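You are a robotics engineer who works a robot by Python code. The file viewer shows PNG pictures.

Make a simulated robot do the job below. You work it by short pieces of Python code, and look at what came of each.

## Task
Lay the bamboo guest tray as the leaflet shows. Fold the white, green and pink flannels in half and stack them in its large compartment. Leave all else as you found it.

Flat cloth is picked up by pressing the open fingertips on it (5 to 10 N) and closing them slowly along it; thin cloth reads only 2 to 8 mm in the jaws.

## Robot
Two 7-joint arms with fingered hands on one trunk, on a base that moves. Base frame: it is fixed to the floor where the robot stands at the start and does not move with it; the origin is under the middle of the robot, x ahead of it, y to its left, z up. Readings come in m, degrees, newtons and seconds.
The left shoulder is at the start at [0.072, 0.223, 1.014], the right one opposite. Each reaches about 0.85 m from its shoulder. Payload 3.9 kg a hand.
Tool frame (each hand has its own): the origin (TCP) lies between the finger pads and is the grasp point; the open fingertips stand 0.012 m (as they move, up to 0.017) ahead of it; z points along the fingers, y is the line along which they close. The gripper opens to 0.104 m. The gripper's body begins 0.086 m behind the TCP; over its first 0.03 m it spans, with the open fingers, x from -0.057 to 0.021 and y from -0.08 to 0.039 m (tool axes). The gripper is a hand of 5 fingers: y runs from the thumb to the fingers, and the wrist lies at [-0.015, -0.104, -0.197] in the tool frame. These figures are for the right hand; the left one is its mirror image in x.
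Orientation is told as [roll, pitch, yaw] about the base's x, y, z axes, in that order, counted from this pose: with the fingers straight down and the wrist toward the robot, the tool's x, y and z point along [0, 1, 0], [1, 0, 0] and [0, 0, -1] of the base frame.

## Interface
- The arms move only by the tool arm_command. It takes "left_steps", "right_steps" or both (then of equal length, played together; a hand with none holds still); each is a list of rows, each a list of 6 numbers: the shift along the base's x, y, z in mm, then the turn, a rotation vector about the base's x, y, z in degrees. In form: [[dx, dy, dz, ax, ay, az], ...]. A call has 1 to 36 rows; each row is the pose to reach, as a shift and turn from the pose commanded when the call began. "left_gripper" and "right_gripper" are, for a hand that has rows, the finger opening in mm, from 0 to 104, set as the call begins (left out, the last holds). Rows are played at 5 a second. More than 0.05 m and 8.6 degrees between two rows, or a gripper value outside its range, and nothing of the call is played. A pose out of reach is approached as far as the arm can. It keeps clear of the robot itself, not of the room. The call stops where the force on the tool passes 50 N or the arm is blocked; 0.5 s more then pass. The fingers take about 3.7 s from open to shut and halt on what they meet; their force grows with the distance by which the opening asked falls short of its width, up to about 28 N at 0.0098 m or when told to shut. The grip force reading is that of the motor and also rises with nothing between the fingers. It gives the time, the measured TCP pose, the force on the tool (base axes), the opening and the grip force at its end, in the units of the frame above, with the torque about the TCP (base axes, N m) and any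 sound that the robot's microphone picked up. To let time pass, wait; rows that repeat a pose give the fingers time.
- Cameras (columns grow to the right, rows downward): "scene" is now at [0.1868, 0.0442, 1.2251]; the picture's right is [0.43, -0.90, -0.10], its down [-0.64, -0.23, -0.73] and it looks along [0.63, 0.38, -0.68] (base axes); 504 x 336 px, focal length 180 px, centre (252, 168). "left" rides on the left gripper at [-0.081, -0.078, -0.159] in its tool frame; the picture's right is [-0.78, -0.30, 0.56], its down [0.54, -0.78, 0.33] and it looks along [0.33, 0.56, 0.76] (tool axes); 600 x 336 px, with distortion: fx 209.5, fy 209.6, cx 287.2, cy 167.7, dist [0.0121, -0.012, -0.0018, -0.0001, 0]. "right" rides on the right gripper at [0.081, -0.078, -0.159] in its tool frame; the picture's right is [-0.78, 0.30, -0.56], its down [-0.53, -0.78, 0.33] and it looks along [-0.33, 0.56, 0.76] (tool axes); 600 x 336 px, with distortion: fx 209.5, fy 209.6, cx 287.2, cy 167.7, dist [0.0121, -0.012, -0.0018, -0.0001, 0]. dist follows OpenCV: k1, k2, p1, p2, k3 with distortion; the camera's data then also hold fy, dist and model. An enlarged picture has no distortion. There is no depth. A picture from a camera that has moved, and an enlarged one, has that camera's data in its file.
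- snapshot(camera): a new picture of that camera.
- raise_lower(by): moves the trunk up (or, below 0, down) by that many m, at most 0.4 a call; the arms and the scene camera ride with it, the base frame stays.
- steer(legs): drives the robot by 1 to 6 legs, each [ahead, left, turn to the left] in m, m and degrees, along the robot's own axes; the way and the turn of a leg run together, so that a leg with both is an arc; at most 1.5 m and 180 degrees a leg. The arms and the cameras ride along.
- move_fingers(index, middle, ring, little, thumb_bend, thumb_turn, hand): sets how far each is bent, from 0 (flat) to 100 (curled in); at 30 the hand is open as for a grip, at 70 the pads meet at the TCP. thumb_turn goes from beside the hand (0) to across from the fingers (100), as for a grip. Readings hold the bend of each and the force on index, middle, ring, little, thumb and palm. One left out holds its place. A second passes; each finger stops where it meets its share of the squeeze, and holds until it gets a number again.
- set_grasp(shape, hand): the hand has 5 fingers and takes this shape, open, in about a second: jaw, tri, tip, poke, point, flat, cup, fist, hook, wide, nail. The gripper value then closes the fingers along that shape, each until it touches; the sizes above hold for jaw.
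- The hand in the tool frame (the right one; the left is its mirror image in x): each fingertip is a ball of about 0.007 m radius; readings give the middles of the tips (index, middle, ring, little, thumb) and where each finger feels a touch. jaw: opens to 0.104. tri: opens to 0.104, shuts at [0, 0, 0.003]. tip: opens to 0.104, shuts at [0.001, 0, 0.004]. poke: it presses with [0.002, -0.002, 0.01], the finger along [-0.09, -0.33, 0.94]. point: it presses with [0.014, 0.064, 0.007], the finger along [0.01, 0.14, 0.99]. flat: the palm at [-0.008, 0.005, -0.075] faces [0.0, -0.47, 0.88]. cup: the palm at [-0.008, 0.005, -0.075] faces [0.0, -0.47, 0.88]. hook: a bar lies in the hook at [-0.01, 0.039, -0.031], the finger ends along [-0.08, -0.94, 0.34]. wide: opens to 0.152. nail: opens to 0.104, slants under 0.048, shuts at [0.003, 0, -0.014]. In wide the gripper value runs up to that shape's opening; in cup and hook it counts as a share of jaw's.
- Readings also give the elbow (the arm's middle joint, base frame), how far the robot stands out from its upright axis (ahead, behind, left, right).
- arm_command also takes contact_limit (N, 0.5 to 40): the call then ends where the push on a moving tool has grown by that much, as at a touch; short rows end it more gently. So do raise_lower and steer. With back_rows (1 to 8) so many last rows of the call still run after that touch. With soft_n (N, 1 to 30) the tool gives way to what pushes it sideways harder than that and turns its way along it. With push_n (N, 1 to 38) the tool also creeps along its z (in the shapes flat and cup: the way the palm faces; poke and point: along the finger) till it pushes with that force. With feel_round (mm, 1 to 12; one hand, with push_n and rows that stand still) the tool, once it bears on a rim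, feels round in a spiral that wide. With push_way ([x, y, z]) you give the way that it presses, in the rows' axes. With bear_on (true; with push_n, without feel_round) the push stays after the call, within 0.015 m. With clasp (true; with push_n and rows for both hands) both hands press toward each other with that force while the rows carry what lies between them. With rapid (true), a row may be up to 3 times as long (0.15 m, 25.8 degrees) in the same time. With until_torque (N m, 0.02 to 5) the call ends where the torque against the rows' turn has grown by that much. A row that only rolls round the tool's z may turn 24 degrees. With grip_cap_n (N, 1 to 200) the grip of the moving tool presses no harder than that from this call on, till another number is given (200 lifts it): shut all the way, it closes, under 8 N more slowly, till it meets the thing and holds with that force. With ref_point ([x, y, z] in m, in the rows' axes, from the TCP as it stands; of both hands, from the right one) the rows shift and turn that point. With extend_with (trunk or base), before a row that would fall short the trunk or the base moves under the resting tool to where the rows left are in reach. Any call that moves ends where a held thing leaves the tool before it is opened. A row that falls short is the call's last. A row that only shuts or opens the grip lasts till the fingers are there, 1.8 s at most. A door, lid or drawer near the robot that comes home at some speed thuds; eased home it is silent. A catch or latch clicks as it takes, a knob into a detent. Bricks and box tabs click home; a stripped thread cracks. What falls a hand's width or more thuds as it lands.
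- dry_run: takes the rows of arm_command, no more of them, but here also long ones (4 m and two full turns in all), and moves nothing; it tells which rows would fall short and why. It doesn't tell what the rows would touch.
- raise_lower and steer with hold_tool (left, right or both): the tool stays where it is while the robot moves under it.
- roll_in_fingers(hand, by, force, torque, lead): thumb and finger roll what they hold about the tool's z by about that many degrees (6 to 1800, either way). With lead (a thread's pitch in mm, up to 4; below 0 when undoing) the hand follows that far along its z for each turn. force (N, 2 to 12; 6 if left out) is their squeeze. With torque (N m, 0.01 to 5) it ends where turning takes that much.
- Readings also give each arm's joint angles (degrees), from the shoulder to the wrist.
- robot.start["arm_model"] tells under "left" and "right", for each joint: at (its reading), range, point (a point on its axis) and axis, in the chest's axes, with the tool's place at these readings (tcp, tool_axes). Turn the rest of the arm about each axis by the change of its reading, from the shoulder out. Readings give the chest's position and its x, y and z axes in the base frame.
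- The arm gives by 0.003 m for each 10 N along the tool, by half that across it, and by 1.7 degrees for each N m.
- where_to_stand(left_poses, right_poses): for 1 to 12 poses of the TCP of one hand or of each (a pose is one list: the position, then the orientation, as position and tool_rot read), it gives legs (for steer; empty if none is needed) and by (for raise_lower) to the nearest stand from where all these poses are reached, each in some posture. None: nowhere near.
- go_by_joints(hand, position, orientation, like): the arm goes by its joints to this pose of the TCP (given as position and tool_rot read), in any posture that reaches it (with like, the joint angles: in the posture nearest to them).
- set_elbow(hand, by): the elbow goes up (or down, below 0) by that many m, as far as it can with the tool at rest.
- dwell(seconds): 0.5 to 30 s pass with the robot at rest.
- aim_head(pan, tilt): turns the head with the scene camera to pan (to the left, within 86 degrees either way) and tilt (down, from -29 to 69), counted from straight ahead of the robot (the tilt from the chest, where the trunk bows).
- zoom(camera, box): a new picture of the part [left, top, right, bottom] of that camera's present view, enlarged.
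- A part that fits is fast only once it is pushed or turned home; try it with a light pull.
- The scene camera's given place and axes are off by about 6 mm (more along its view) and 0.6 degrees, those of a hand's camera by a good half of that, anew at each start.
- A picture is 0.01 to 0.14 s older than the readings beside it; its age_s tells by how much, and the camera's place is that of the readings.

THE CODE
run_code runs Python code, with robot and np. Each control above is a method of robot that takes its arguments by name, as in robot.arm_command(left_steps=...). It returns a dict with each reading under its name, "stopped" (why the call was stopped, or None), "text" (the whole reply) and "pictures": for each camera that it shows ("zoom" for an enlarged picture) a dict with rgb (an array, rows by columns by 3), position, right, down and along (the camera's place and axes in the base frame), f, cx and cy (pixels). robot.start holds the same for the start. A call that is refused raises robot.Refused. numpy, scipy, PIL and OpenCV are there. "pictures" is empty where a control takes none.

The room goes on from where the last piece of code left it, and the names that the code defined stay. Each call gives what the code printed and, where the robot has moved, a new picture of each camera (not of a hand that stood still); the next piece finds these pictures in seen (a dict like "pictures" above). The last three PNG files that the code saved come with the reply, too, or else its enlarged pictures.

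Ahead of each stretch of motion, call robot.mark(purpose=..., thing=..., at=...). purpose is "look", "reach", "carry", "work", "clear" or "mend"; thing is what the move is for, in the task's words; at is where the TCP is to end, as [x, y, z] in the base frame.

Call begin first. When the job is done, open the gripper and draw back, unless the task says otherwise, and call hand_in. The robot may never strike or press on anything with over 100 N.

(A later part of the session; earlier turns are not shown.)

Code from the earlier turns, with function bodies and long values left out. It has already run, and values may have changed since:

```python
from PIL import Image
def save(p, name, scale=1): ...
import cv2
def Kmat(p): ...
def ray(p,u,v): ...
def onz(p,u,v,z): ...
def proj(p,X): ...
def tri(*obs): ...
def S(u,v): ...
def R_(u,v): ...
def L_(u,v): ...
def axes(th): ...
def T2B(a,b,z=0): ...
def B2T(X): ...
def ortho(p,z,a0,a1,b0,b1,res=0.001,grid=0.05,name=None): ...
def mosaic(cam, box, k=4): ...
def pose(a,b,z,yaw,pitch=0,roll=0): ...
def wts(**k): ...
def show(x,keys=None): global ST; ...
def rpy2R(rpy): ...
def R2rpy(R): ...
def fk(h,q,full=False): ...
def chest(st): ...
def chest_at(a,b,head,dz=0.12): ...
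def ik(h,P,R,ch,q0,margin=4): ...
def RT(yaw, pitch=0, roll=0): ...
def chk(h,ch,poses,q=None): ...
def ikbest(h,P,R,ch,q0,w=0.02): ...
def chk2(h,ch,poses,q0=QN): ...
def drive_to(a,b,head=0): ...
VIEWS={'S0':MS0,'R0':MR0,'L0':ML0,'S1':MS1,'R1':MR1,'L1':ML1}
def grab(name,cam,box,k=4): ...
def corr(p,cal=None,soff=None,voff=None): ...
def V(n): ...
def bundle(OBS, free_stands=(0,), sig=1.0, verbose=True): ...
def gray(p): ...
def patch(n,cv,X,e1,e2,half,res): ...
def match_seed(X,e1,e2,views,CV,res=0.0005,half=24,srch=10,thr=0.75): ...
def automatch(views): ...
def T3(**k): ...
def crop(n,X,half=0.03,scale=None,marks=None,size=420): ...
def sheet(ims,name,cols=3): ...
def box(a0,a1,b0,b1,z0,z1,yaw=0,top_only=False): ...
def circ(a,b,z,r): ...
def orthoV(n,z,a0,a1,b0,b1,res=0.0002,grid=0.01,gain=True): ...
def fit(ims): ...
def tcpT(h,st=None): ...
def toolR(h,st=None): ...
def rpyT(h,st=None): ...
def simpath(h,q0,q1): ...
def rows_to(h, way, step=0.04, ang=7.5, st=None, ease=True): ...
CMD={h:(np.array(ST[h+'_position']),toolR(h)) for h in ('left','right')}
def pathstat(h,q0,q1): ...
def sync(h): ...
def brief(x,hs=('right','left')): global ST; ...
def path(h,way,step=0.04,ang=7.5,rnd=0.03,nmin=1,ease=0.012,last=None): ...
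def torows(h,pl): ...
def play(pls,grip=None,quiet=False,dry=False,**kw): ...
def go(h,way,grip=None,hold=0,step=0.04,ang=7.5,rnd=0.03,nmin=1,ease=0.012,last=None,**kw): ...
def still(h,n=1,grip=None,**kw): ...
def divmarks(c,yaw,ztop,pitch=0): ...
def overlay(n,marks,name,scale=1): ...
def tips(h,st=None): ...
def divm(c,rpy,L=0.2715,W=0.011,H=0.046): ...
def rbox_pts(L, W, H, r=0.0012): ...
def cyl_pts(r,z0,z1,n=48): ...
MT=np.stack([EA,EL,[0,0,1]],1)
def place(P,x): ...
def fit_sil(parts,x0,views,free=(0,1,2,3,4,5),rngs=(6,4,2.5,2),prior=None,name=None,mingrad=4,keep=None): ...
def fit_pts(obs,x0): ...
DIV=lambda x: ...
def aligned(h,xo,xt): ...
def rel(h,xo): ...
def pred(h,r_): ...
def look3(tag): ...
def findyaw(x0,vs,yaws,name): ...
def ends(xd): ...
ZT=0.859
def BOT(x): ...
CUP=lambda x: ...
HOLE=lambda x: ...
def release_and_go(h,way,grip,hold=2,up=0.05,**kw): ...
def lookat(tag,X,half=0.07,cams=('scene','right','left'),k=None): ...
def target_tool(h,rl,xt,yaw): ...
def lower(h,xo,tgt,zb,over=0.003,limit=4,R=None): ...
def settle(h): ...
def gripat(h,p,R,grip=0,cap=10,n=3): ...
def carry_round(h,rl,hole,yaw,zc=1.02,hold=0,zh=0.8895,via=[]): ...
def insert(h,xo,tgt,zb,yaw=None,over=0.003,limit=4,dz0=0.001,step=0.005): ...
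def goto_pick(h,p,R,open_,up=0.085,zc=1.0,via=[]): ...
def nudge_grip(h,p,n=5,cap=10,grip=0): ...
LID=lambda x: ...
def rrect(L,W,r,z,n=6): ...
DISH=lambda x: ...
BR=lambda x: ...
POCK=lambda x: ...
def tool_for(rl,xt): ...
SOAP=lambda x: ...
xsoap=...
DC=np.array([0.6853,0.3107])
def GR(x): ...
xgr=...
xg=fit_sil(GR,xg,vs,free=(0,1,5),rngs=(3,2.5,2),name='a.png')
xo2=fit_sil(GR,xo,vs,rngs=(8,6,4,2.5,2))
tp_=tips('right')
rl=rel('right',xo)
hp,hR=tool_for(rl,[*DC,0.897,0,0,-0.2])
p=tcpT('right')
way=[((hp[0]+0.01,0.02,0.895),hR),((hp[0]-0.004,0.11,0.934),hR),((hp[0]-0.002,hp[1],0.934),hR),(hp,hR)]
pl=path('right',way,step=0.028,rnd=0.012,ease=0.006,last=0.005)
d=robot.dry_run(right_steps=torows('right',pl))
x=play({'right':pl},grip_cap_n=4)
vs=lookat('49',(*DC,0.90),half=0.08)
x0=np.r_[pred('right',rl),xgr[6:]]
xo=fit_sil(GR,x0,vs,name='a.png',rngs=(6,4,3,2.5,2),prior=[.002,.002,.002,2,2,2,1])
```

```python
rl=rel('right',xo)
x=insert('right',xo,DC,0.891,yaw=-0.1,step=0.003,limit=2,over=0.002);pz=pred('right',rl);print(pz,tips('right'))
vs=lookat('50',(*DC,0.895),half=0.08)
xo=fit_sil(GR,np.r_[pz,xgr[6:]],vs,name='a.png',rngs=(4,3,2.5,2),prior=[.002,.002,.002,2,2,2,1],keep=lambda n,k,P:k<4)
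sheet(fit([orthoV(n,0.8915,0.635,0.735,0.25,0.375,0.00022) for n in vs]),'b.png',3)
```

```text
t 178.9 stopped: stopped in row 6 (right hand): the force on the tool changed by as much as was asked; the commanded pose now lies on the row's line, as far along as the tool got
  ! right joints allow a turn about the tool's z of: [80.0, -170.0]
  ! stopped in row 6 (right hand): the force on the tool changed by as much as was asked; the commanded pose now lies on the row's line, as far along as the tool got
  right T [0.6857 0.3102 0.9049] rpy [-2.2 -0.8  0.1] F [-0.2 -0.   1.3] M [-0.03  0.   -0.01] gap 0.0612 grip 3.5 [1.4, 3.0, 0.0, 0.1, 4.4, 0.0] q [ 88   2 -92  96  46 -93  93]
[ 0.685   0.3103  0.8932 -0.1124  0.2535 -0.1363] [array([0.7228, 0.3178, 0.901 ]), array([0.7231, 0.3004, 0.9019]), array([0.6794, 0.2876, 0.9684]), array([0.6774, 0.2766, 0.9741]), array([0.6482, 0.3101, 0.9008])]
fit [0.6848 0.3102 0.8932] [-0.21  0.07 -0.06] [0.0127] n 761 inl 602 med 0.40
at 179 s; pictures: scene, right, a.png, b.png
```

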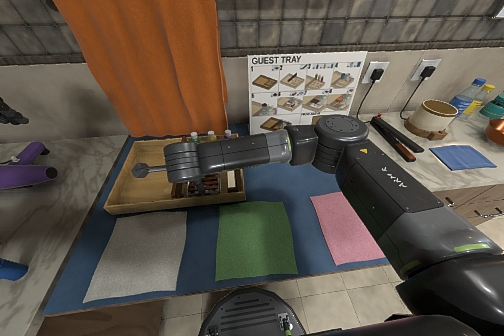

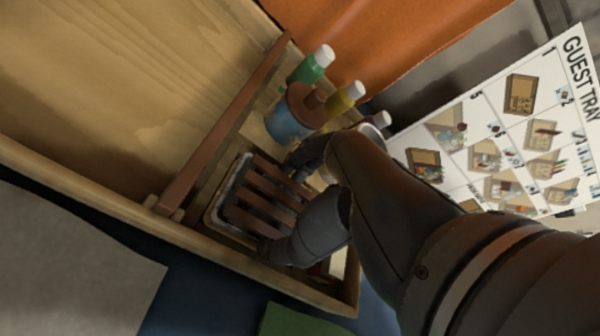

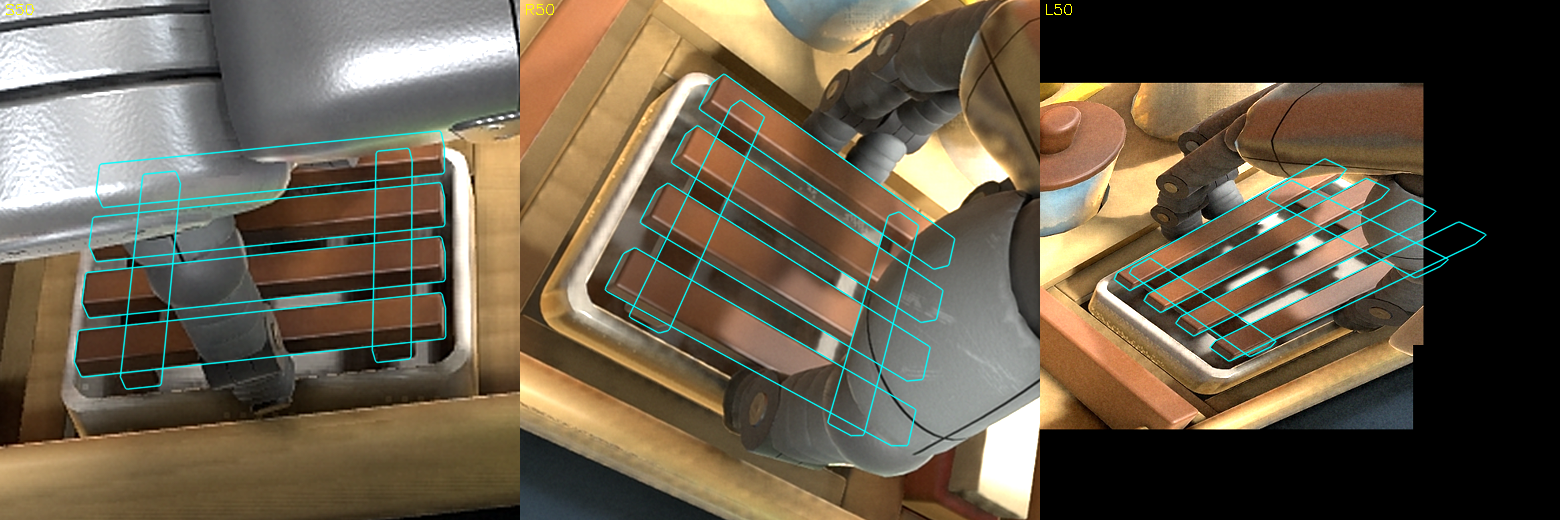

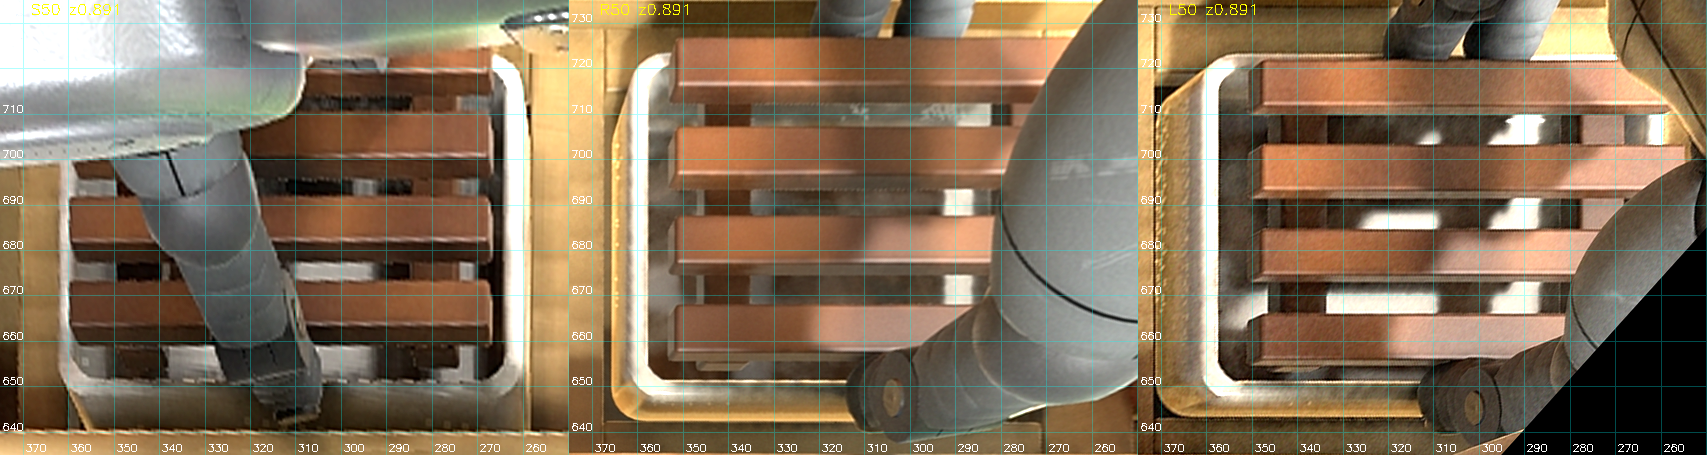

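```python
p=B2T(CMD['right'][0]);R=CMD['right'][1]
x=play({'right':[(T2B(*(p+[0.0003,0.0002,0.0005])),R)]*3},{'right':69});print(tips('right'))
vs=lookat('51',(*DC,0.885),half=0.08)
xo=fit_sil(GR,[*DC,0.871,0,0,0,0.0127],vs,name='a.png',rngs=(4,3,2.5,2),prior=[.002,.002,.002,2,2,2,1],keep=lambda n,k,P:k<4 and P[2]>0.009)
```

```text
t 180.5 stopped: None
  ! right joints allow a turn about the tool's z of: [80.0, -170.0]
  right T [0.6856 0.3103 0.9057] rpy [-2.2 -0.8  0.1] F [-0.1  0.   0.1] M [-0.01 -0.    0.  ] gap 0.069 grip 0.1 [0.0, 0.0, 0.1, 0.0, 0.0, 0.0] q [ 88   2 -92  96  46 -93  93]
[array([0.7264, 0.3179, 0.9021]), array([0.7264, 0.3009, 0.9018]), array([0.6778, 0.2869, 0.9626]), array([0.6774, 0.2766, 0.9686]), array([0.6439, 0.3101, 0.9018])]
fit [0.6855 0.3107 0.8732] [-0.08  0.25  1.18] [0.0127] n 373 inl 329 med 0.21
at 181 s; pictures: scene, right, a.png
```

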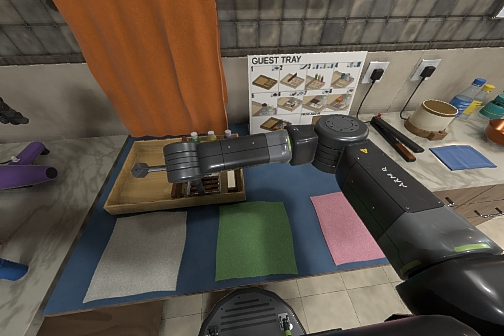

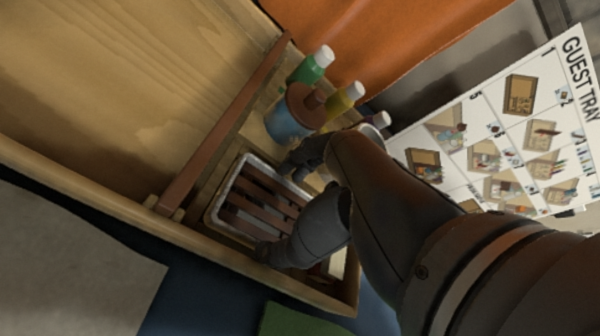

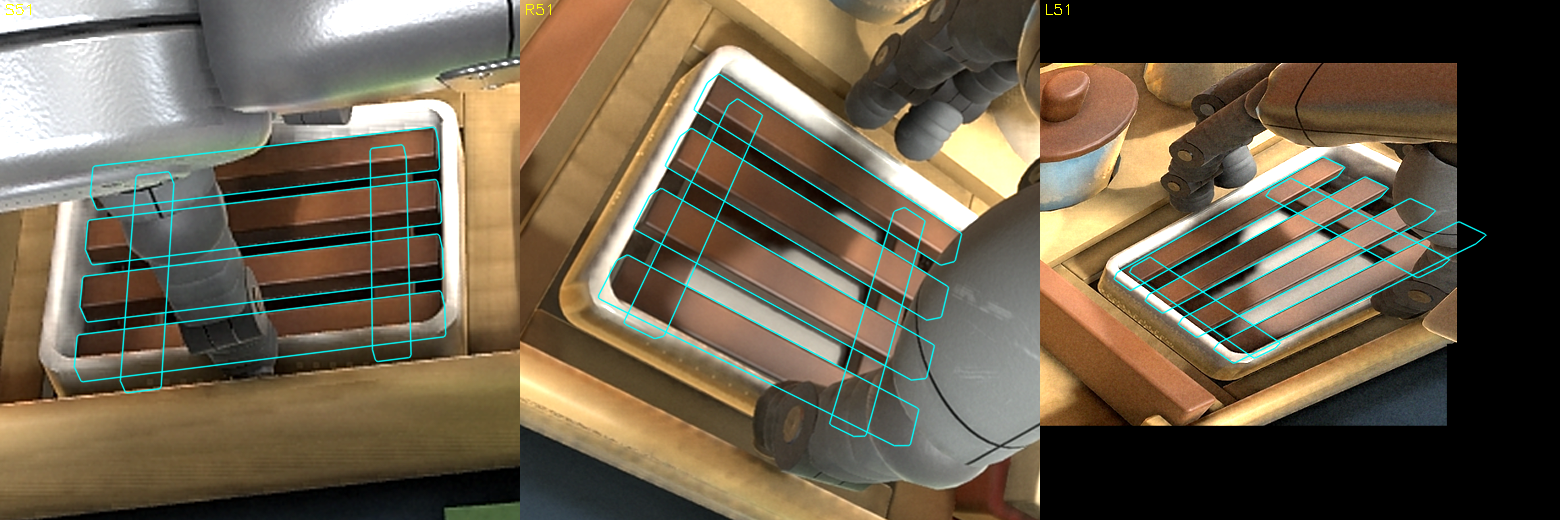

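```python
Rs=RT(90+xsoap[5]);ps=np.array([xsoap[0],xsoap[1]+0.001,ZT+0.0192])
robot.mark(purpose='reach',thing='soap',at=T2B(*ps).tolist())
p=B2T(CMD['right'][0]);R=CMD['right'][1]
pl=path('right',[(p+[-0.003,0,0.05],R),((0.66,0.12,0.96),RT(30)),((0.57,-0.13,0.96),RT(75)),(ps+[0,0,0.06],Rs),(ps,Rs)],step=0.045,rnd=0.035,ease=0.012,last=0.006)
d=robot.dry_run(right_steps=torows('right',pl));print(len(pl),d['text']);assert 'every row is in reach' in d['text']
x=play({'right':pl},{'right':83});print(x['right_fingertips'],tips('right'))
vs=lookat('52',(xsoap[0],xsoap[1],0.87),cams=('scene','right'),half=0.07)
xs=fit_sil(SOAP,xsoap,vs,free=(0,1,5),rngs=(4,3,2.5,2),name='a.png');
```

```text
22 every row is in reach
right fingertips at the last pose, as now bent (base frame): [[0.489, -0.011, 0.874], [0.504, -0.003, 0.874], [0.541, -0.038, 0.934], [0.551, -0.033, 0.94], [0.535, -0.08, 0.875]]
t 186.1 stopped: None
  ! right joints allow a turn about the tool's z of: [80.0, -110.0]
  right T [ 0.4483 -0.2586  0.8784] rpy [-0.  -0.1 92.7] F [-0.3  0.  -0.2] M [-0.01 -0.04 -0.02] gap 0.0842 grip 0.0 [0.0, 0.1, 0.0, 0.0, 0.0, 0.0] q [  81  107  -94  104  127  -80 -104]
[[0.0083, 0.0483, 0.0039], [-0.0092, 0.0481, 0.0044], [-0.0256, -0.007, -0.0561], [-0.0361, -0.0074, -0.0617], [-0.0008, -0.0504, 0.0031]] [array([ 0.4377, -0.2107,  0.8746]), array([ 0.4552, -0.2101,  0.8741]), array([ 0.4742, -0.2645,  0.9345]), array([ 0.4847, -0.2644,  0.9401]), array([ 0.4514, -0.3089,  0.8752])]
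fit [ 0.4482 -0.2585  0.859 ] [0.   0.   2.53] [0.0454 0.0685 0.0248] n 183 inl 138 med 0.34
at 186 s; pictures: scene, right, a.png
```

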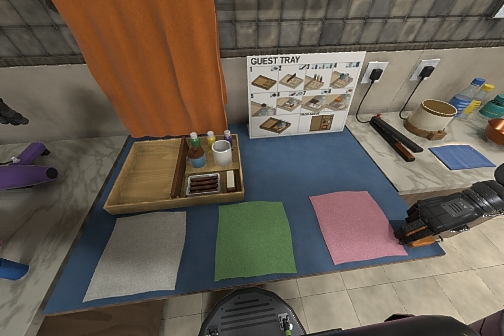

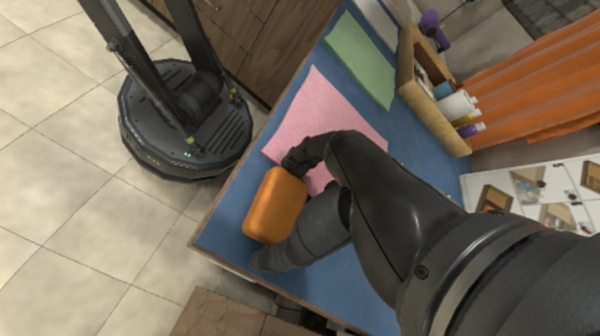

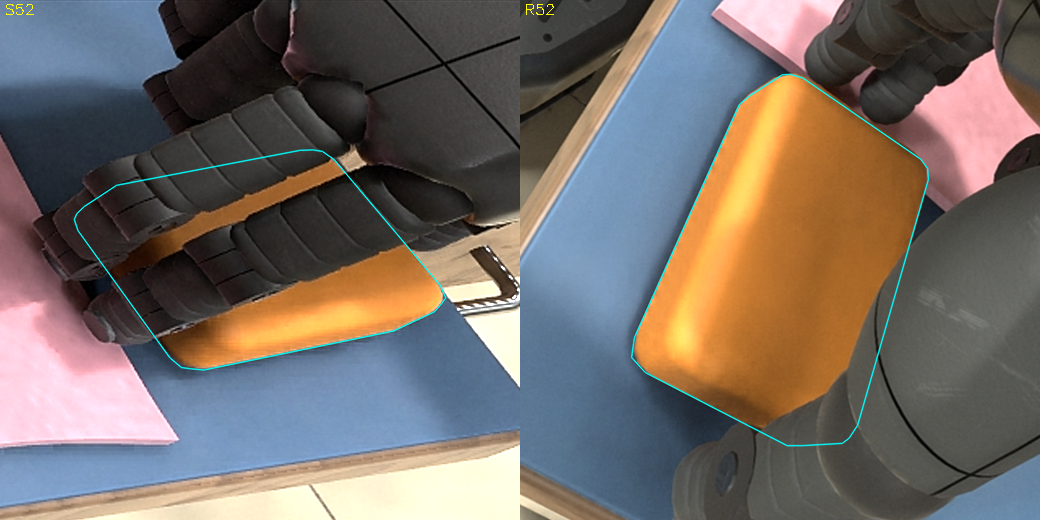

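```python
robot.mark(purpose='carry',thing='soap',at=T2B(0.685,0.312,0.905).tolist())
q,R=CMD['right']
x=play({'right':[(q,R)]*2+[(q+[0,0,-0.0012],R)]*3},{'right':0},grip_cap_n=8);print(x['right_fingertips'],tips('right'))
vs=lookat('53',(xsoap[0],xsoap[1],0.87),cams=('scene','right'),half=0.07)
xo=fit_sil(SOAP,xs,vs,rngs=(6,4,2.5,2),prior=[.002,.002,.001,1,1,2,1,1,1]);rl=rel('right',xo);print(rl[0])
hp,hR=tool_for(rl,[*DC,0.894,0,0,0]);print(hp,R2rpy(MT.T@hR));p=tcpT('right')
way=[((p[0]+0.003,p[1]+0.002,0.905),CMD['right'][1]),((0.66,-0.03,0.915),hR),((hp[0]-0.008,0.09,0.945),hR),((hp[0]-0.003,hp[1],0.945),hR),(hp,hR)]
pl=path('right',way,step=0.035,rnd=0.018,ease=0.006,last=0.006)
d=robot.dry_run(right_steps=torows('right',pl));assert 'every row is in reach' in d['text']
x=play({'right':pl});print(x['right_fingertips'])
vs=lookat('54',(*DC,0.905),half=0.08);x0=np.r_[pred('right',rl),xsoap[6:]];print(x0)
xo=fit_sil(SOAP,x0,vs,name='a.png',rngs=(6,4,3,2.5,2),prior=[.002,.002,.002,2,2,2,1,1,1]);print(tips('right'))
```

```text
t 188.5 stopped: None
  ! right joints allow a turn about the tool's z of: [80.0, -110.0]
  right T [ 0.4482 -0.2582  0.8782] rpy [-0.  -0.1 92.8] F [-0.5  1.3  1.3] M [-0.   -0.01  0.02] gap 0.0651 grip 7.7 [3.5, 4.8, 0.1, 0.1, 7.3, 0.0] q [  81  107  -94  104  127  -80 -104]
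[[0.0083, 0.0386, 0.004], [-0.0074, 0.0394, 0.0031], [-0.0244, -0.0064, -0.0642], [-0.0363, -0.0069, -0.0706], [0.0003, -0.0411, 0.0035]] [array([ 0.438 , -0.2201,  0.8743]), array([ 0.4537, -0.2185,  0.8752]), array([ 0.4729, -0.2635,  0.9424]), array([ 0.4848, -0.2635,  0.9488]), array([ 0.4499, -0.2993,  0.8746])]
fit [ 0.4476 -0.2587  0.8594] [2.04 0.89 3.24] [0.0454 0.0685 0.0248] n 198 inl 153 med 0.34
[ 0.0006 -0.0005  0.0188]
[0.6857 0.3118 0.9128] [-0.9094  1.9307 89.5606]
t 194.8 stopped: None
  ! right joints allow a turn about the tool's z of: [170.0, -80.0]
  right T [0.6853 0.3111 0.9134] rpy [-0.7  1.5 89.9] F [-0.1  0.  -0.8] M [-0.   -0.01  0.  ] gap 0.0659 grip 7.9 [3.4, 4.4, 0.1, 0.0, 7.8, 0.0] q [ 91  14 -93  84 101 -53 -24]
[[0.0083, 0.0386, 0.004], [-0.0074, 0.0394, 0.0031], [-0.0247, -0.0037, -0.0655], [-0.0371, -0.0044, -0.0709], [0.0003, -0.0411, 0.0035]]
[0.6849 0.3102 0.8946 0.4323 0.206  0.3339 0.0454 0.0685 0.0248]
fit [0.6849 0.3092 0.8948] [-0.94  0.88  0.24] [0.0454 0.0685 0.0248] n 278 inl 242 med 0.43
[array([0.6771, 0.3496, 0.9083]), array([0.6928, 0.3504, 0.9094]), array([0.7092, 0.3091, 0.9793]), array([0.7215, 0.3085, 0.9848]), array([0.685, 0.27 , 0.911])]
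at 195 s; pictures: scene, right, a.png
```

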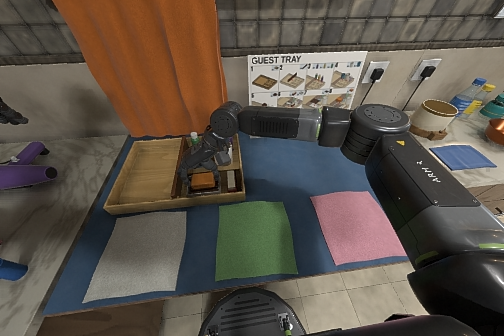

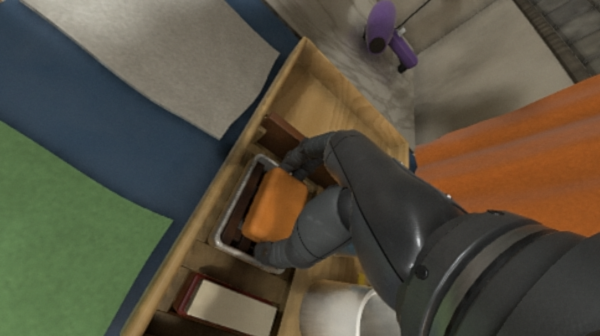

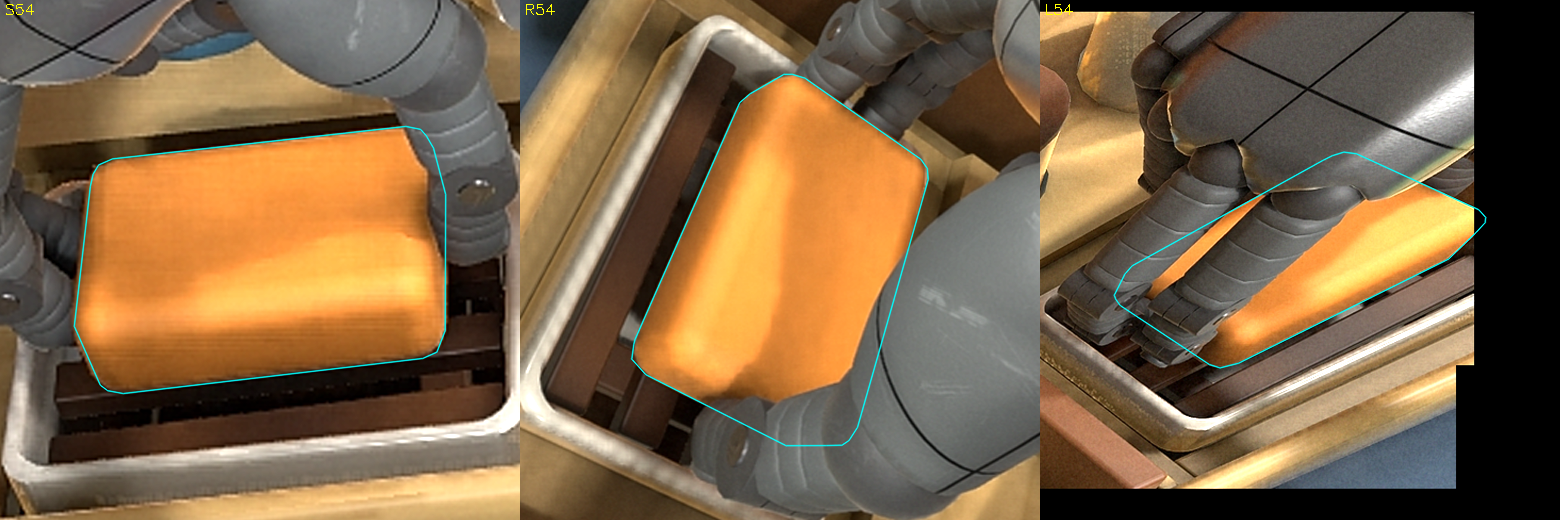

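```python
rl=rel('right',xo)
x=insert('right',xo,DC,0.886,yaw=0,step=0.003,limit=2.5,over=0.002);pz=pred('right',rl);print(pz,tips('right'))
assert pz[2]<0.8885
robot.mark(purpose='clear',thing='soap',at=T2B(0.66,0.30,0.96).tolist())
p=B2T(CMD['right'][0]);R=CMD['right'][1]
pl=[(T2B(*(p+[0,0,0.0005])),R),(T2B(*(p+[0,0,0.001])),R)]+[(T2B(*(p+[da,0,z_])),R) for da,z_ in ((0,0.005),(0,0.015),(-0.003,0.032),(-0.01,0.05))]
x=play({'right':pl},{'right':78})
vs=lookat('55',(*DC,0.895),half=0.08)
xo=fit_sil(SOAP,[*DC,0.886,0,0,0,*xsoap[6:]],vs,name='a.png',rngs=(6,4,3,2.5,2),prior=[.002,.002,.002,2,2,2,1,1,1],keep=lambda n,k,P:P[2]>0.01)
```

```text
t 196.9 stopped: stopped in row 7 (right hand): the force on the tool changed by as much as was asked; the commanded pose now lies on the row's line, as far along as the tool got
  ! right joints allow a turn about the tool's z of: [170.0, -90.0]
  ! stopped in row 7 (right hand): the force on the tool changed by as much as was asked; the commanded pose now lies on the row's line, as far along as the tool got
  right T [0.6854 0.3123 0.9053] rpy [-1.4  0.9 89.3] F [-0.1 -0.   1. ] M [ 0.02 -0.02  0.  ] gap 0.0655 grip 8.1 [3.7, 4.1, 0.0, 0.0, 8.2, 0.0] q [ 90  14 -93  85  99 -52 -23]
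[ 0.6852  0.3105  0.8867 -0.3427  0.1744 -0.3399] [array([0.6777, 0.3509, 0.9005]), array([0.6955, 0.3505, 0.9008]), array([0.7085, 0.3093, 0.9714]), array([0.7207, 0.3086, 0.9771]), array([0.6845, 0.2698, 0.9024])]
t 199.4 stopped: None
  ! right joints allow a turn about the tool's z of: [180.0, -100.0]
  right T [0.675  0.3121 0.9549] rpy [-1.5  1.  89.3] F [-0.   0.2  0.1] M [-0.03 -0.01  0.  ] gap 0.0792 grip 0.0 [0.1, 0.1, 0.0, 0.1, 0.0, 0.0] q [ 94  15 -90  88 101 -56 -20]
fit [0.6851 0.3127 0.8875] [-1.99 -3.13 -2.65] [0.0454 0.0685 0.0248] n 167 inl 119 med 0.56
at 199 s; pictures: scene, right, a.png
```

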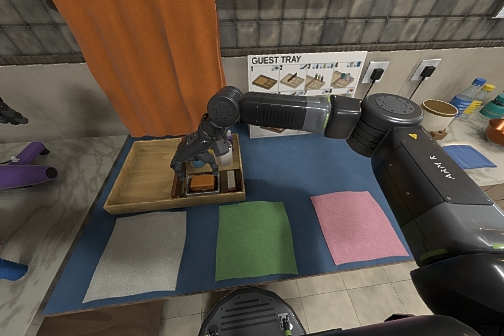

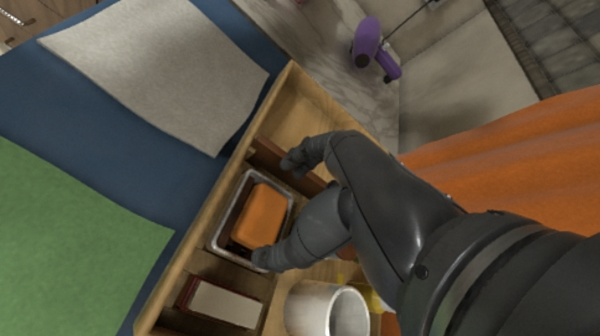

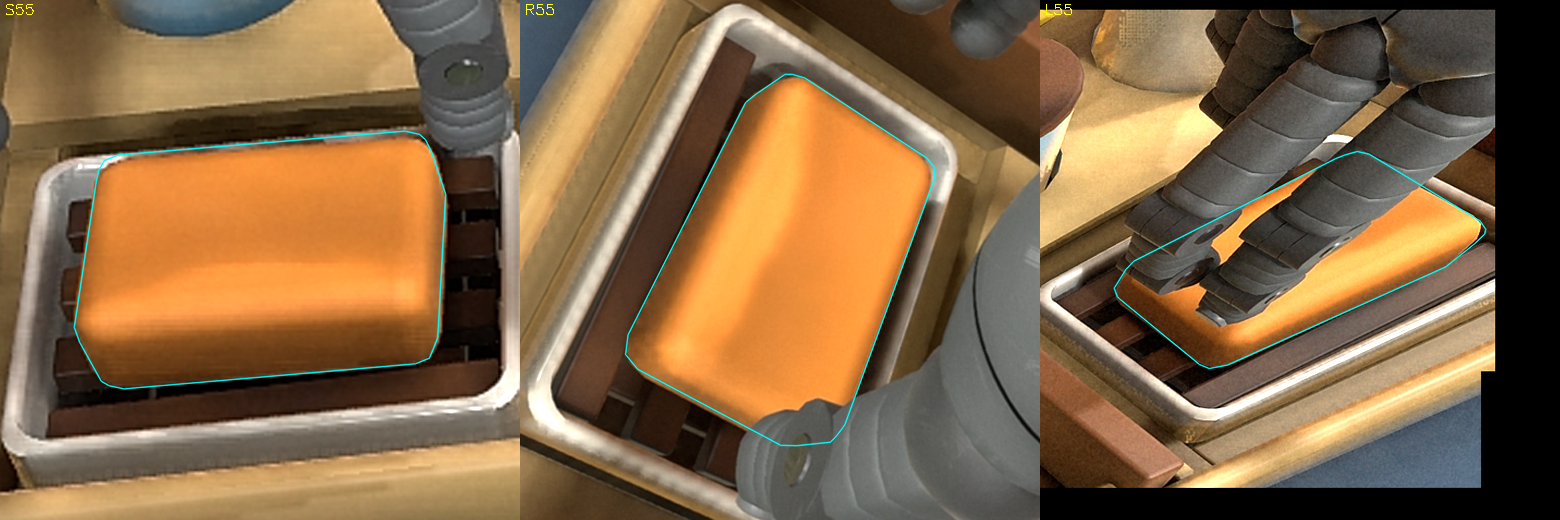

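```python
grab('S56','scene',[70,120,450,310],4)
im=orthoV('S56',0.863,0.38,0.93,-0.25,0.62,0.0006,grid=0.05);Image.fromarray(im).save('a.png')
def outline(n,c,z=0.863,half=0.13,res=0.0005,kind=None):
    im=orthoV(n,z,c[0]-half,c[0]+half,c[1]-half,c[1]+half,res,grid=0,gain=False).astype(np.float32)
    im=cv2.GaussianBlur(im,(0,0),1.0);ch=im/(im.sum(2,keepdims=True)+1)
    k=im.shape[0]//2;ref=np.median(ch[k-40:k+40,k-40:k+40].reshape(-1,3),0)
    blue=np.array([0.22,0.325,0.455])
    m=(np.linalg.norm(ch-ref,axis=2)<0.5*np.linalg.norm(blue-ref)).astype(np.uint8)
    m=cv2.morphologyEx(m,cv2.MORPH_OPEN,np.ones((5,5)))
    _,lab=cv2.connectedComponents(m);m=lab==lab[k,k]
    A=c[0]+half-(np.arange(m.shape[0])+.5)*res;B=c[1]+half-(np.arange(m.shape[1])+.5)*res
    return m,A,B
FC={'white':(0.511,0.464),'green':(0.51,0.175),'pink':(0.51,-0.114)}
for nm,c in FC.items():
    m,A,B=outline('S56',c,half=0.108)
    print(nm)
    for a in (0.425,0.44,0.47,0.51,0.55,0.58,0.595):
        i=np.argmin(abs(A-a));bb=B[m[i]];print('  a',a,'b %.4f %.4f mid %.4f w %.4f'%(bb.min(),bb.max(),(bb.min()+bb.max())/2,np.ptp(bb)))
    j=m.shape[1]//2;aa=A[m[:,j]];print('  centre line from',aa.min().round(4),'to',aa.max().round(4))
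CH=chest(ST)
for nm,b in (('white',0.464),('green',0.175),('pink',-0.114)):
    print(nm);chk2('right',CH,[('pick',0.436,b,0.875,90),('up',0.436,b,1.0,90)]);chk2('left',CH,[('pick',0.586,b,0.875,-90),('up',0.586,b,1.0,-90)])
print('tray');chk2('right',CH,[('start',0.675,0.555,1.0,90,-10),('end',0.675,0.465,0.885,90,-15)]);chk2('left',CH,[('start',0.825,0.555,1.0,-90,10),('end',0.825,0.465,0.885,-90,15)])
```

```text
white
  a 0.425 b 0.3668 0.5658 mid 0.4663 w 0.1990
  a 0.44 b 0.3663 0.5658 mid 0.4660 w 0.1995
  a 0.47 b 0.3633 0.5663 mid 0.4648 w 0.2030
  a 0.51 b 0.3588 0.5648 mid 0.4618 w 0.2060
  a 0.55 b 0.3588 0.5613 mid 0.4600 w 0.2025
  a 0.58 b 0.3613 0.5603 mid 0.4608 w 0.1990
  a 0.595 b 0.3623 0.5613 mid 0.4618 w 0.1990
  centre line from 0.4142 to 0.6188
green
  a 0.425 b 0.0807 0.2787 mid 0.1797 w 0.1980
  a 0.44 b 0.0792 0.2777 mid 0.1785 w 0.1985
  a 0.47 b 0.0752 0.2772 mid 0.1762 w 0.2020
  a 0.51 b 0.0692 0.2742 mid 0.1717 w 0.2050
  a 0.55 b 0.0677 0.2697 mid 0.1687 w 0.2020
  a 0.58 b 0.0697 0.2672 mid 0.1685 w 0.1975
  a 0.595 b 0.0702 0.2672 mid 0.1687 w 0.1970
  centre line from 0.4137 to 0.6178
pink
  a 0.425 b -0.2128 -0.0138 mid -0.1133 w 0.1990
  a 0.44 b -0.2138 -0.0138 mid -0.1138 w 0.2000
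  a 0.47 b -0.2162 -0.0133 mid -0.1148 w 0.2030
  a 0.51 b -0.2208 -0.0153 mid -0.1180 w 0.2055
  a 0.55 b -0.2218 -0.0188 mid -0.1203 w 0.2030
  a 0.58 b -0.2188 -0.0188 mid -0.1188 w 0.2000
  a 0.595 b -0.2172 -0.0178 mid -0.1175 w 0.1995
  centre line from 0.4127 to 0.6178
white
  pick       err   0.0 [ 73. -11. -90. 103.  56. -64.  25.] elbow [0.55 0.08 1.04]
  up         err   0.0 [103. -12. -87. 104.  81. -56.  32.] elbow [0.57 0.08 1.2 ]
  pick       err   0.0 [ 51.  71. -54. 113. 107. -69. -57.] elbow [0.35 0.74 1.07]
  up         err   0.0 [ 78.  73. -63. 114. 119. -79. -49.] elbow [0.36 0.74 1.13]
green
  pick       err  13.0 [ 78.  45. -95. 142.  69. -52.   8.] elbow [ 0.49 -0.23  1.08]
  up         err  17.2 [100.  43. -82. 142. 100. -58.   9.] elbow [ 0.5  -0.22  1.18]
  pick       err   0.0 [ 71.  28. -78. 111.  78. -62. -11.] elbow [0.53 0.57 1.03]
  up         err   0.0 [ 89.  27. -76. 112.  95. -66.  -6.] elbow [0.55 0.57 1.13]
pink
  pick       err   0.0 [ 62. 106. -81. 131. 122. -56. -82.] elbow [ 0.19 -0.33  1.19]
  up         err   0.0 [ 81. 109. -69. 133. 133. -79. -68.] elbow [ 0.17 -0.33  1.17]
  pick       err   9.1 [ 81. -21. -90.  62.  82. -50.  -8.] elbow [0.54 0.3  1.08]
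  up         err   8.5 [101. -21. -90.  63. 102. -52.  -7.] elbow [0.55 0.3  1.19]
tray
  start      err  13.7 [ 97. -21. -90.  48. 114. -45. -29.] elbow [0.55 0.13 1.16]
  end        err   0.0 [ 73.  -5. -77.  66.  89. -47. -31.] elbow [0.56 0.04 1.04]
  start      err   0.0 [ 97.  31. -78.  29. 107. -99. -88.] elbow [0.54 0.59 1.17]
  end        err   0.0 [ 84.  29. -77.  47.  99. -85. -75.] elbow [0.54 0.58 1.1 ]
at 199 s; pictures: a.png
```

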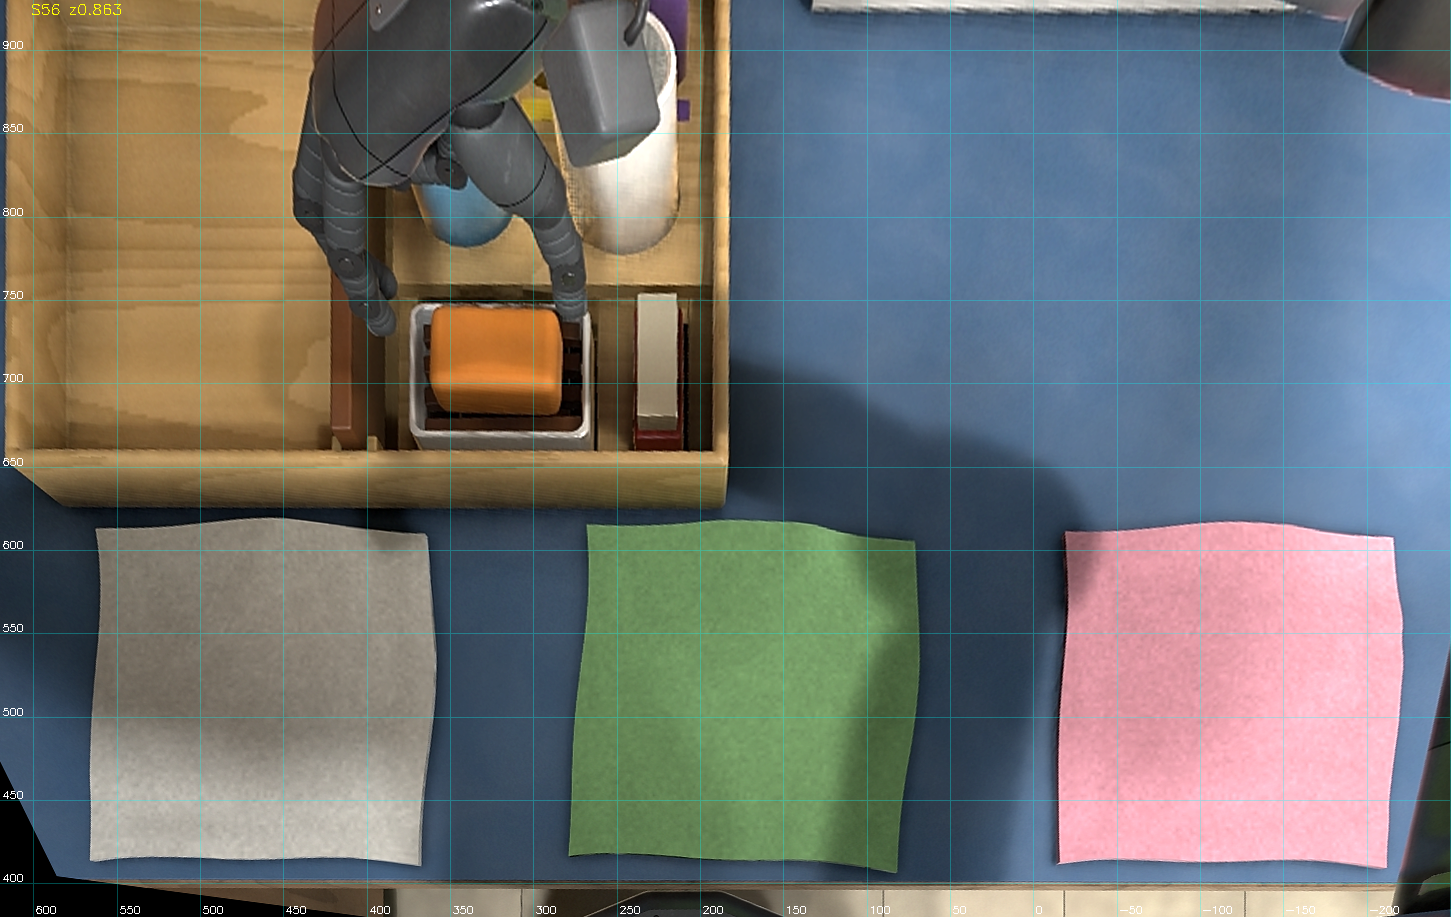

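```python
sync('left')
def path2(wr,wl,lead=0,**kw):
    pr=path('right',wr,**kw);pl=path('left',wl,**kw)
    n=max(len(pr)+lead,len(pl))
    pr=path('right',wr,**{**kw,'nmin':n-lead});pl=path('left',wl,**{**kw,'nmin':n})
    return {'right':pr,'left':pl}
def ok(pls):
    n=max(len(p) for p in pls.values())
    d=robot.dry_run(**{h+'_steps':torows(h,list(pl)+[pl[-1]]*(n-len(pl))) for h,pl in pls.items()})
    good='every row is in reach' in d['text']
    if not good: print(d['text'])
    return good
PN=np.array([0.437,0.466]);PF=np.array([0.592,0.4613]);yw=np.degrees(np.arctan2(*(PF-PN)[::-1]))
Rr=RT(90+yw,-1.5);Rl=RT(-90+yw,-1.5)
pls=path2([((0.60,0.33,0.965),CMD['right'][1]),((*PN,0.935),Rr),((*PN,0.88),Rr)],[((0.61,0.56,1.04),RT(-60)),((*PF,0.955),Rl),((*PF,0.88),Rl)],lead=2,step=0.035,rnd=0.03,ease=0.01,last=0.006)
print(len(pls['right']),len(pls['left']),ok(pls))
for (a,Ra),(b,Rb_) in zip(pls['right']+[pls['right'][-1]]*2,pls['left']): print(B2T(a).round(3),B2T(b).round(3),R2rpy(MT.T@Rb_)[2].round(0))
```

```text
17 19 True
[0.668 0.314 0.956] [0.644 0.632 1.139] -2.0
[0.654 0.317 0.958] [0.641 0.627 1.133] -6.0
[0.632 0.322 0.961] [0.638 0.62  1.122] -12.0
[0.608 0.33  0.963] [0.634 0.611 1.11 ] -19.0
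[0.586 0.343 0.962] [0.63  0.602 1.098] -26.0
[0.566 0.359 0.959] [0.626 0.593 1.086] -33.0
[0.546 0.375 0.955] [0.621 0.585 1.074] -40.0
[0.526 0.392 0.951] [0.617 0.576 1.062] -47.0
[0.506 0.408 0.948] [0.613 0.567 1.05 ] -54.0
[0.486 0.425 0.944] [0.609 0.554 1.035] -61.0
[0.466 0.442 0.94 ] [0.605 0.534 1.017] -68.0
[0.448 0.457 0.935] [0.601 0.512 0.998] -76.0
[0.439 0.464 0.922] [0.597 0.49  0.98 ] -83.0
[0.437 0.466 0.907] [0.594 0.47  0.959] -90.0
[0.437 0.466 0.893] [0.592 0.462 0.936] -92.0
[0.437 0.466 0.884] [0.592 0.461 0.914] -92.0
[0.437 0.466 0.88 ] [0.592 0.461 0.897] -92.0
[0.437 0.466 0.88 ] [0.592 0.461 0.886] -92.0
[0.437 0.466 0.88 ] [0.592 0.461 0.88 ] -92.0
at 199 s; pictures: scene
```

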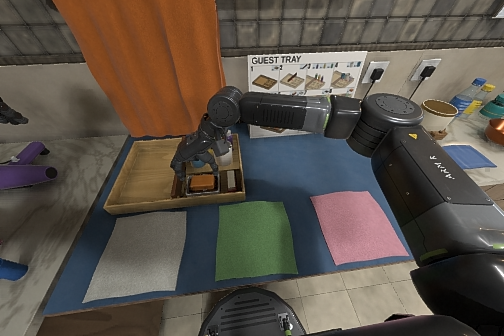

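```python
robot.mark(purpose='reach',thing='white flannel',at=T2B(*PN,0.876).tolist())
x=robot.set_grasp(shape='tri',hand='left');brief(x,('left',))
x=play(pls,{'right':38,'left':38});print(tips('right'));print(tips('left'))
```

```text
t 200.3 stopped: None
  left T [0.6449 0.6348 1.1429] rpy [-0.1  0.   0.2] F [-0.2  0.3  0. ] M [-0.05 -0.03 -0.02] gap 0.1022 grip 0.1 [0.1, 0.1, 0.0, 0.1, 0.0, 0.0] q [  70   73  -22  108   78 -103   24]
t 205.5 stopped: None
  ! left joints allow a turn about the tool's z of: [150.0, -110.0]
  ! right joints allow a turn about the tool's z of: [50.0, -70.0]
  right T [0.437  0.4662 0.8801] rpy [-0.1 -1.4 88.7] F [-0.3  0.1  0.2] M [-0.03 -0.04 -0.01] gap 0.0374 grip 0.1 [0.0, 0.0, 0.0, 0.0, 0.0, 0.0] q [ 76 -11 -92 104  56 -61  30]
  left T [0.5906 0.4598 0.8821] rpy [  0.   -1.4 -91.6] F [-0.1  0.4  0.2] M [-0.05 -0.02  0.  ] gap 0.0367 grip 0.1 [0.0, 0.0, 0.0, 0.1, 0.1, 0.0] q [ 34  61 -28 112 100 -83 -55]
[array([0.4289, 0.4923, 0.8765]), array([0.4465, 0.4928, 0.8774]), array([0.4617, 0.4574, 0.935 ]), array([0.4724, 0.455 , 0.9423]), array([0.4368, 0.4393, 0.8762])]
[array([0.5799, 0.4335, 0.878 ]), array([0.5976, 0.4331, 0.8798]), array([0.6147, 0.4675, 0.9375]), array([0.6266, 0.468 , 0.9435]), array([0.5911, 0.4872, 0.8778])]
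at 205 s; pictures: scene, right, left
```

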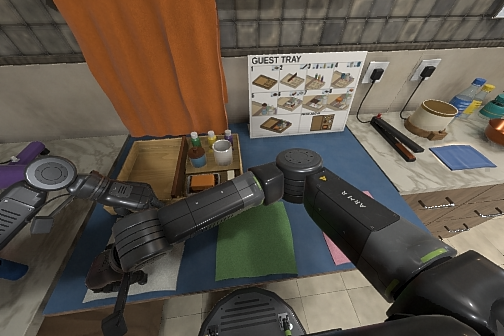

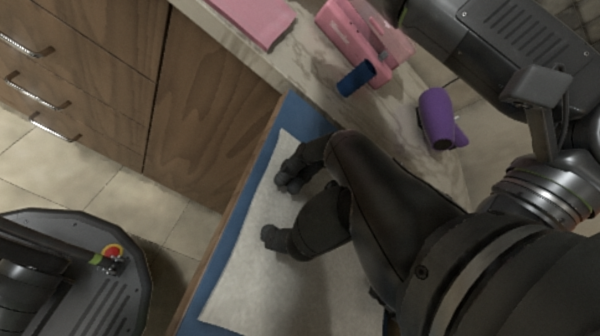

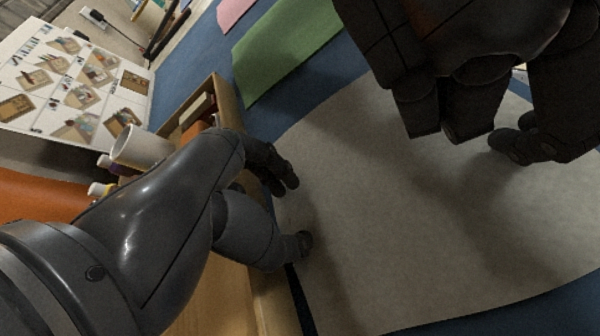

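```python
print('elbows',B2T(ST['left_elbow']),B2T(ST['right_elbow']))
cp,cR=chest(ST);print([B2T(cp+cR@j).round(3) for j in fk('left',ST['left_joint angles'],True)[2]])
grab('R57','right',[200,0,480,170],3);grab('S57','scene',[0,100,140,320],3)
save(VIEWS['R57'],'a.png',1.3)
print(T3(R57=(1,1),S57=(1,1)) if False else '')
for nm,uv in dict(cupbase=(345,90),cuptop=(372,68),boxfront=(350,60),dryer=(440,140)).items():
    o=dict(seen['right']);o['cam']='right';o=corr(o);print(nm,[B2T(onz(o,*uv,z)).round(3) for z in (0.858,0.92,0.96)])
s2=corr({**seen['scene'],'cam':'scene'})
print([B2T(onz(s2,24,272,z)).round(3) for z in (0.858,0.92,0.96)])
```

```text
elbows [0.3538 0.7166 1.01  ] [0.5579 0.0723 1.053 ]
[array([0.253, 0.367, 1.147]), array([0.253, 0.437, 1.147]), array([0.277, 0.522, 1.105]), array([0.353, 0.718, 1.01 ]), array([0.442, 0.679, 1.027]), array([0.607, 0.568, 1.078]), array([0.606, 0.534, 1.035])]

cupbase [array([0.502, 0.753, 0.858]), array([0.451, 0.628, 0.92 ]), array([0.419, 0.548, 0.96 ])]
cuptop [array([0.571, 0.927, 0.858]), array([0.497, 0.743, 0.92 ]), array([0.45 , 0.624, 0.96 ])]
boxfront [array([0.499, 0.865, 0.858]), array([0.45 , 0.702, 0.92 ]), array([0.418, 0.597, 0.96 ])]
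dryer [array([0.895, 0.934, 0.858]), array([0.711, 0.748, 0.92 ]), array([0.593, 0.628, 0.96 ])]
[array([0.497, 0.739, 0.858]), array([0.476, 0.672, 0.92 ]), array([0.462, 0.629, 0.96 ])]
at 205 s; pictures: a.png
```

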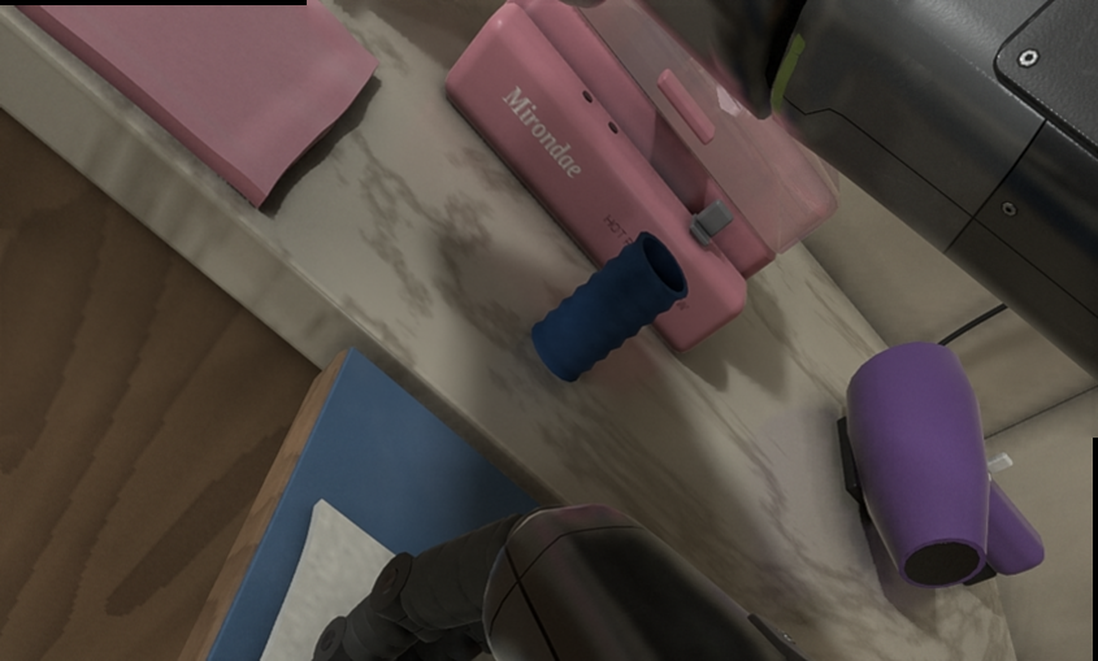

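```python
robot.mark(purpose='work',thing='white flannel',at=T2B(*PN,0.873).tolist())
def holdpose(h,p=None,R=None):
    q,Rr=CMD[h]
    if p is not None:
        d=np.array(p,float)-tcpT(h)[:len(p)];q=q+T2B(d[0],d[1],d[2] if len(p)>2 else 0)
    return (q,Rr if R is None else R)
x=play({'right':[holdpose('right',PN)]*6,'left':[holdpose('left',PF)]*6},push_n=7)
print(tips('right'));print(tips('left'))
```

```text
t 206.8 stopped: None
  ! left joints allow a turn about the tool's z of: [150.0, -110.0]
  ! right joints allow a turn about the tool's z of: [50.0, -70.0]
  right T [0.4361 0.4664 0.8746] rpy [-0.2 -1.3 88.7] F [ 0.4 -1.   7.2] M [-0.17  0.   -0.01] gap 0.0378 grip 0.1 [0.1, 0.1, 0.0, 0.1, 0.0, 0.0] q [ 76 -11 -93 104  55 -61  30]
  left T [0.5922 0.461  0.874 ] rpy [  0.4  -1.5 -91.6] F [-1.4  1.8  5.9] M [-0.11 -0.15  0.  ] gap 0.0398 grip 0.0 [0.0, 0.1, 3.3, 0.0, 0.0, 0.1] q [ 33  60 -28 112 100 -82 -57]
[array([0.428 , 0.4925, 0.871 ]), array([0.4456, 0.493 , 0.8718]), array([0.4607, 0.4577, 0.9295]), array([0.4714, 0.4553, 0.9369]), array([0.4359, 0.4395, 0.8708])]
[array([0.5816, 0.4347, 0.8699]), array([0.5992, 0.4344, 0.8718]), array([0.6168, 0.4684, 0.9297]), array([0.6278, 0.4694, 0.9356]), array([0.5925, 0.4881, 0.8702])]
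at 207 s; pictures: scene, right, left
```

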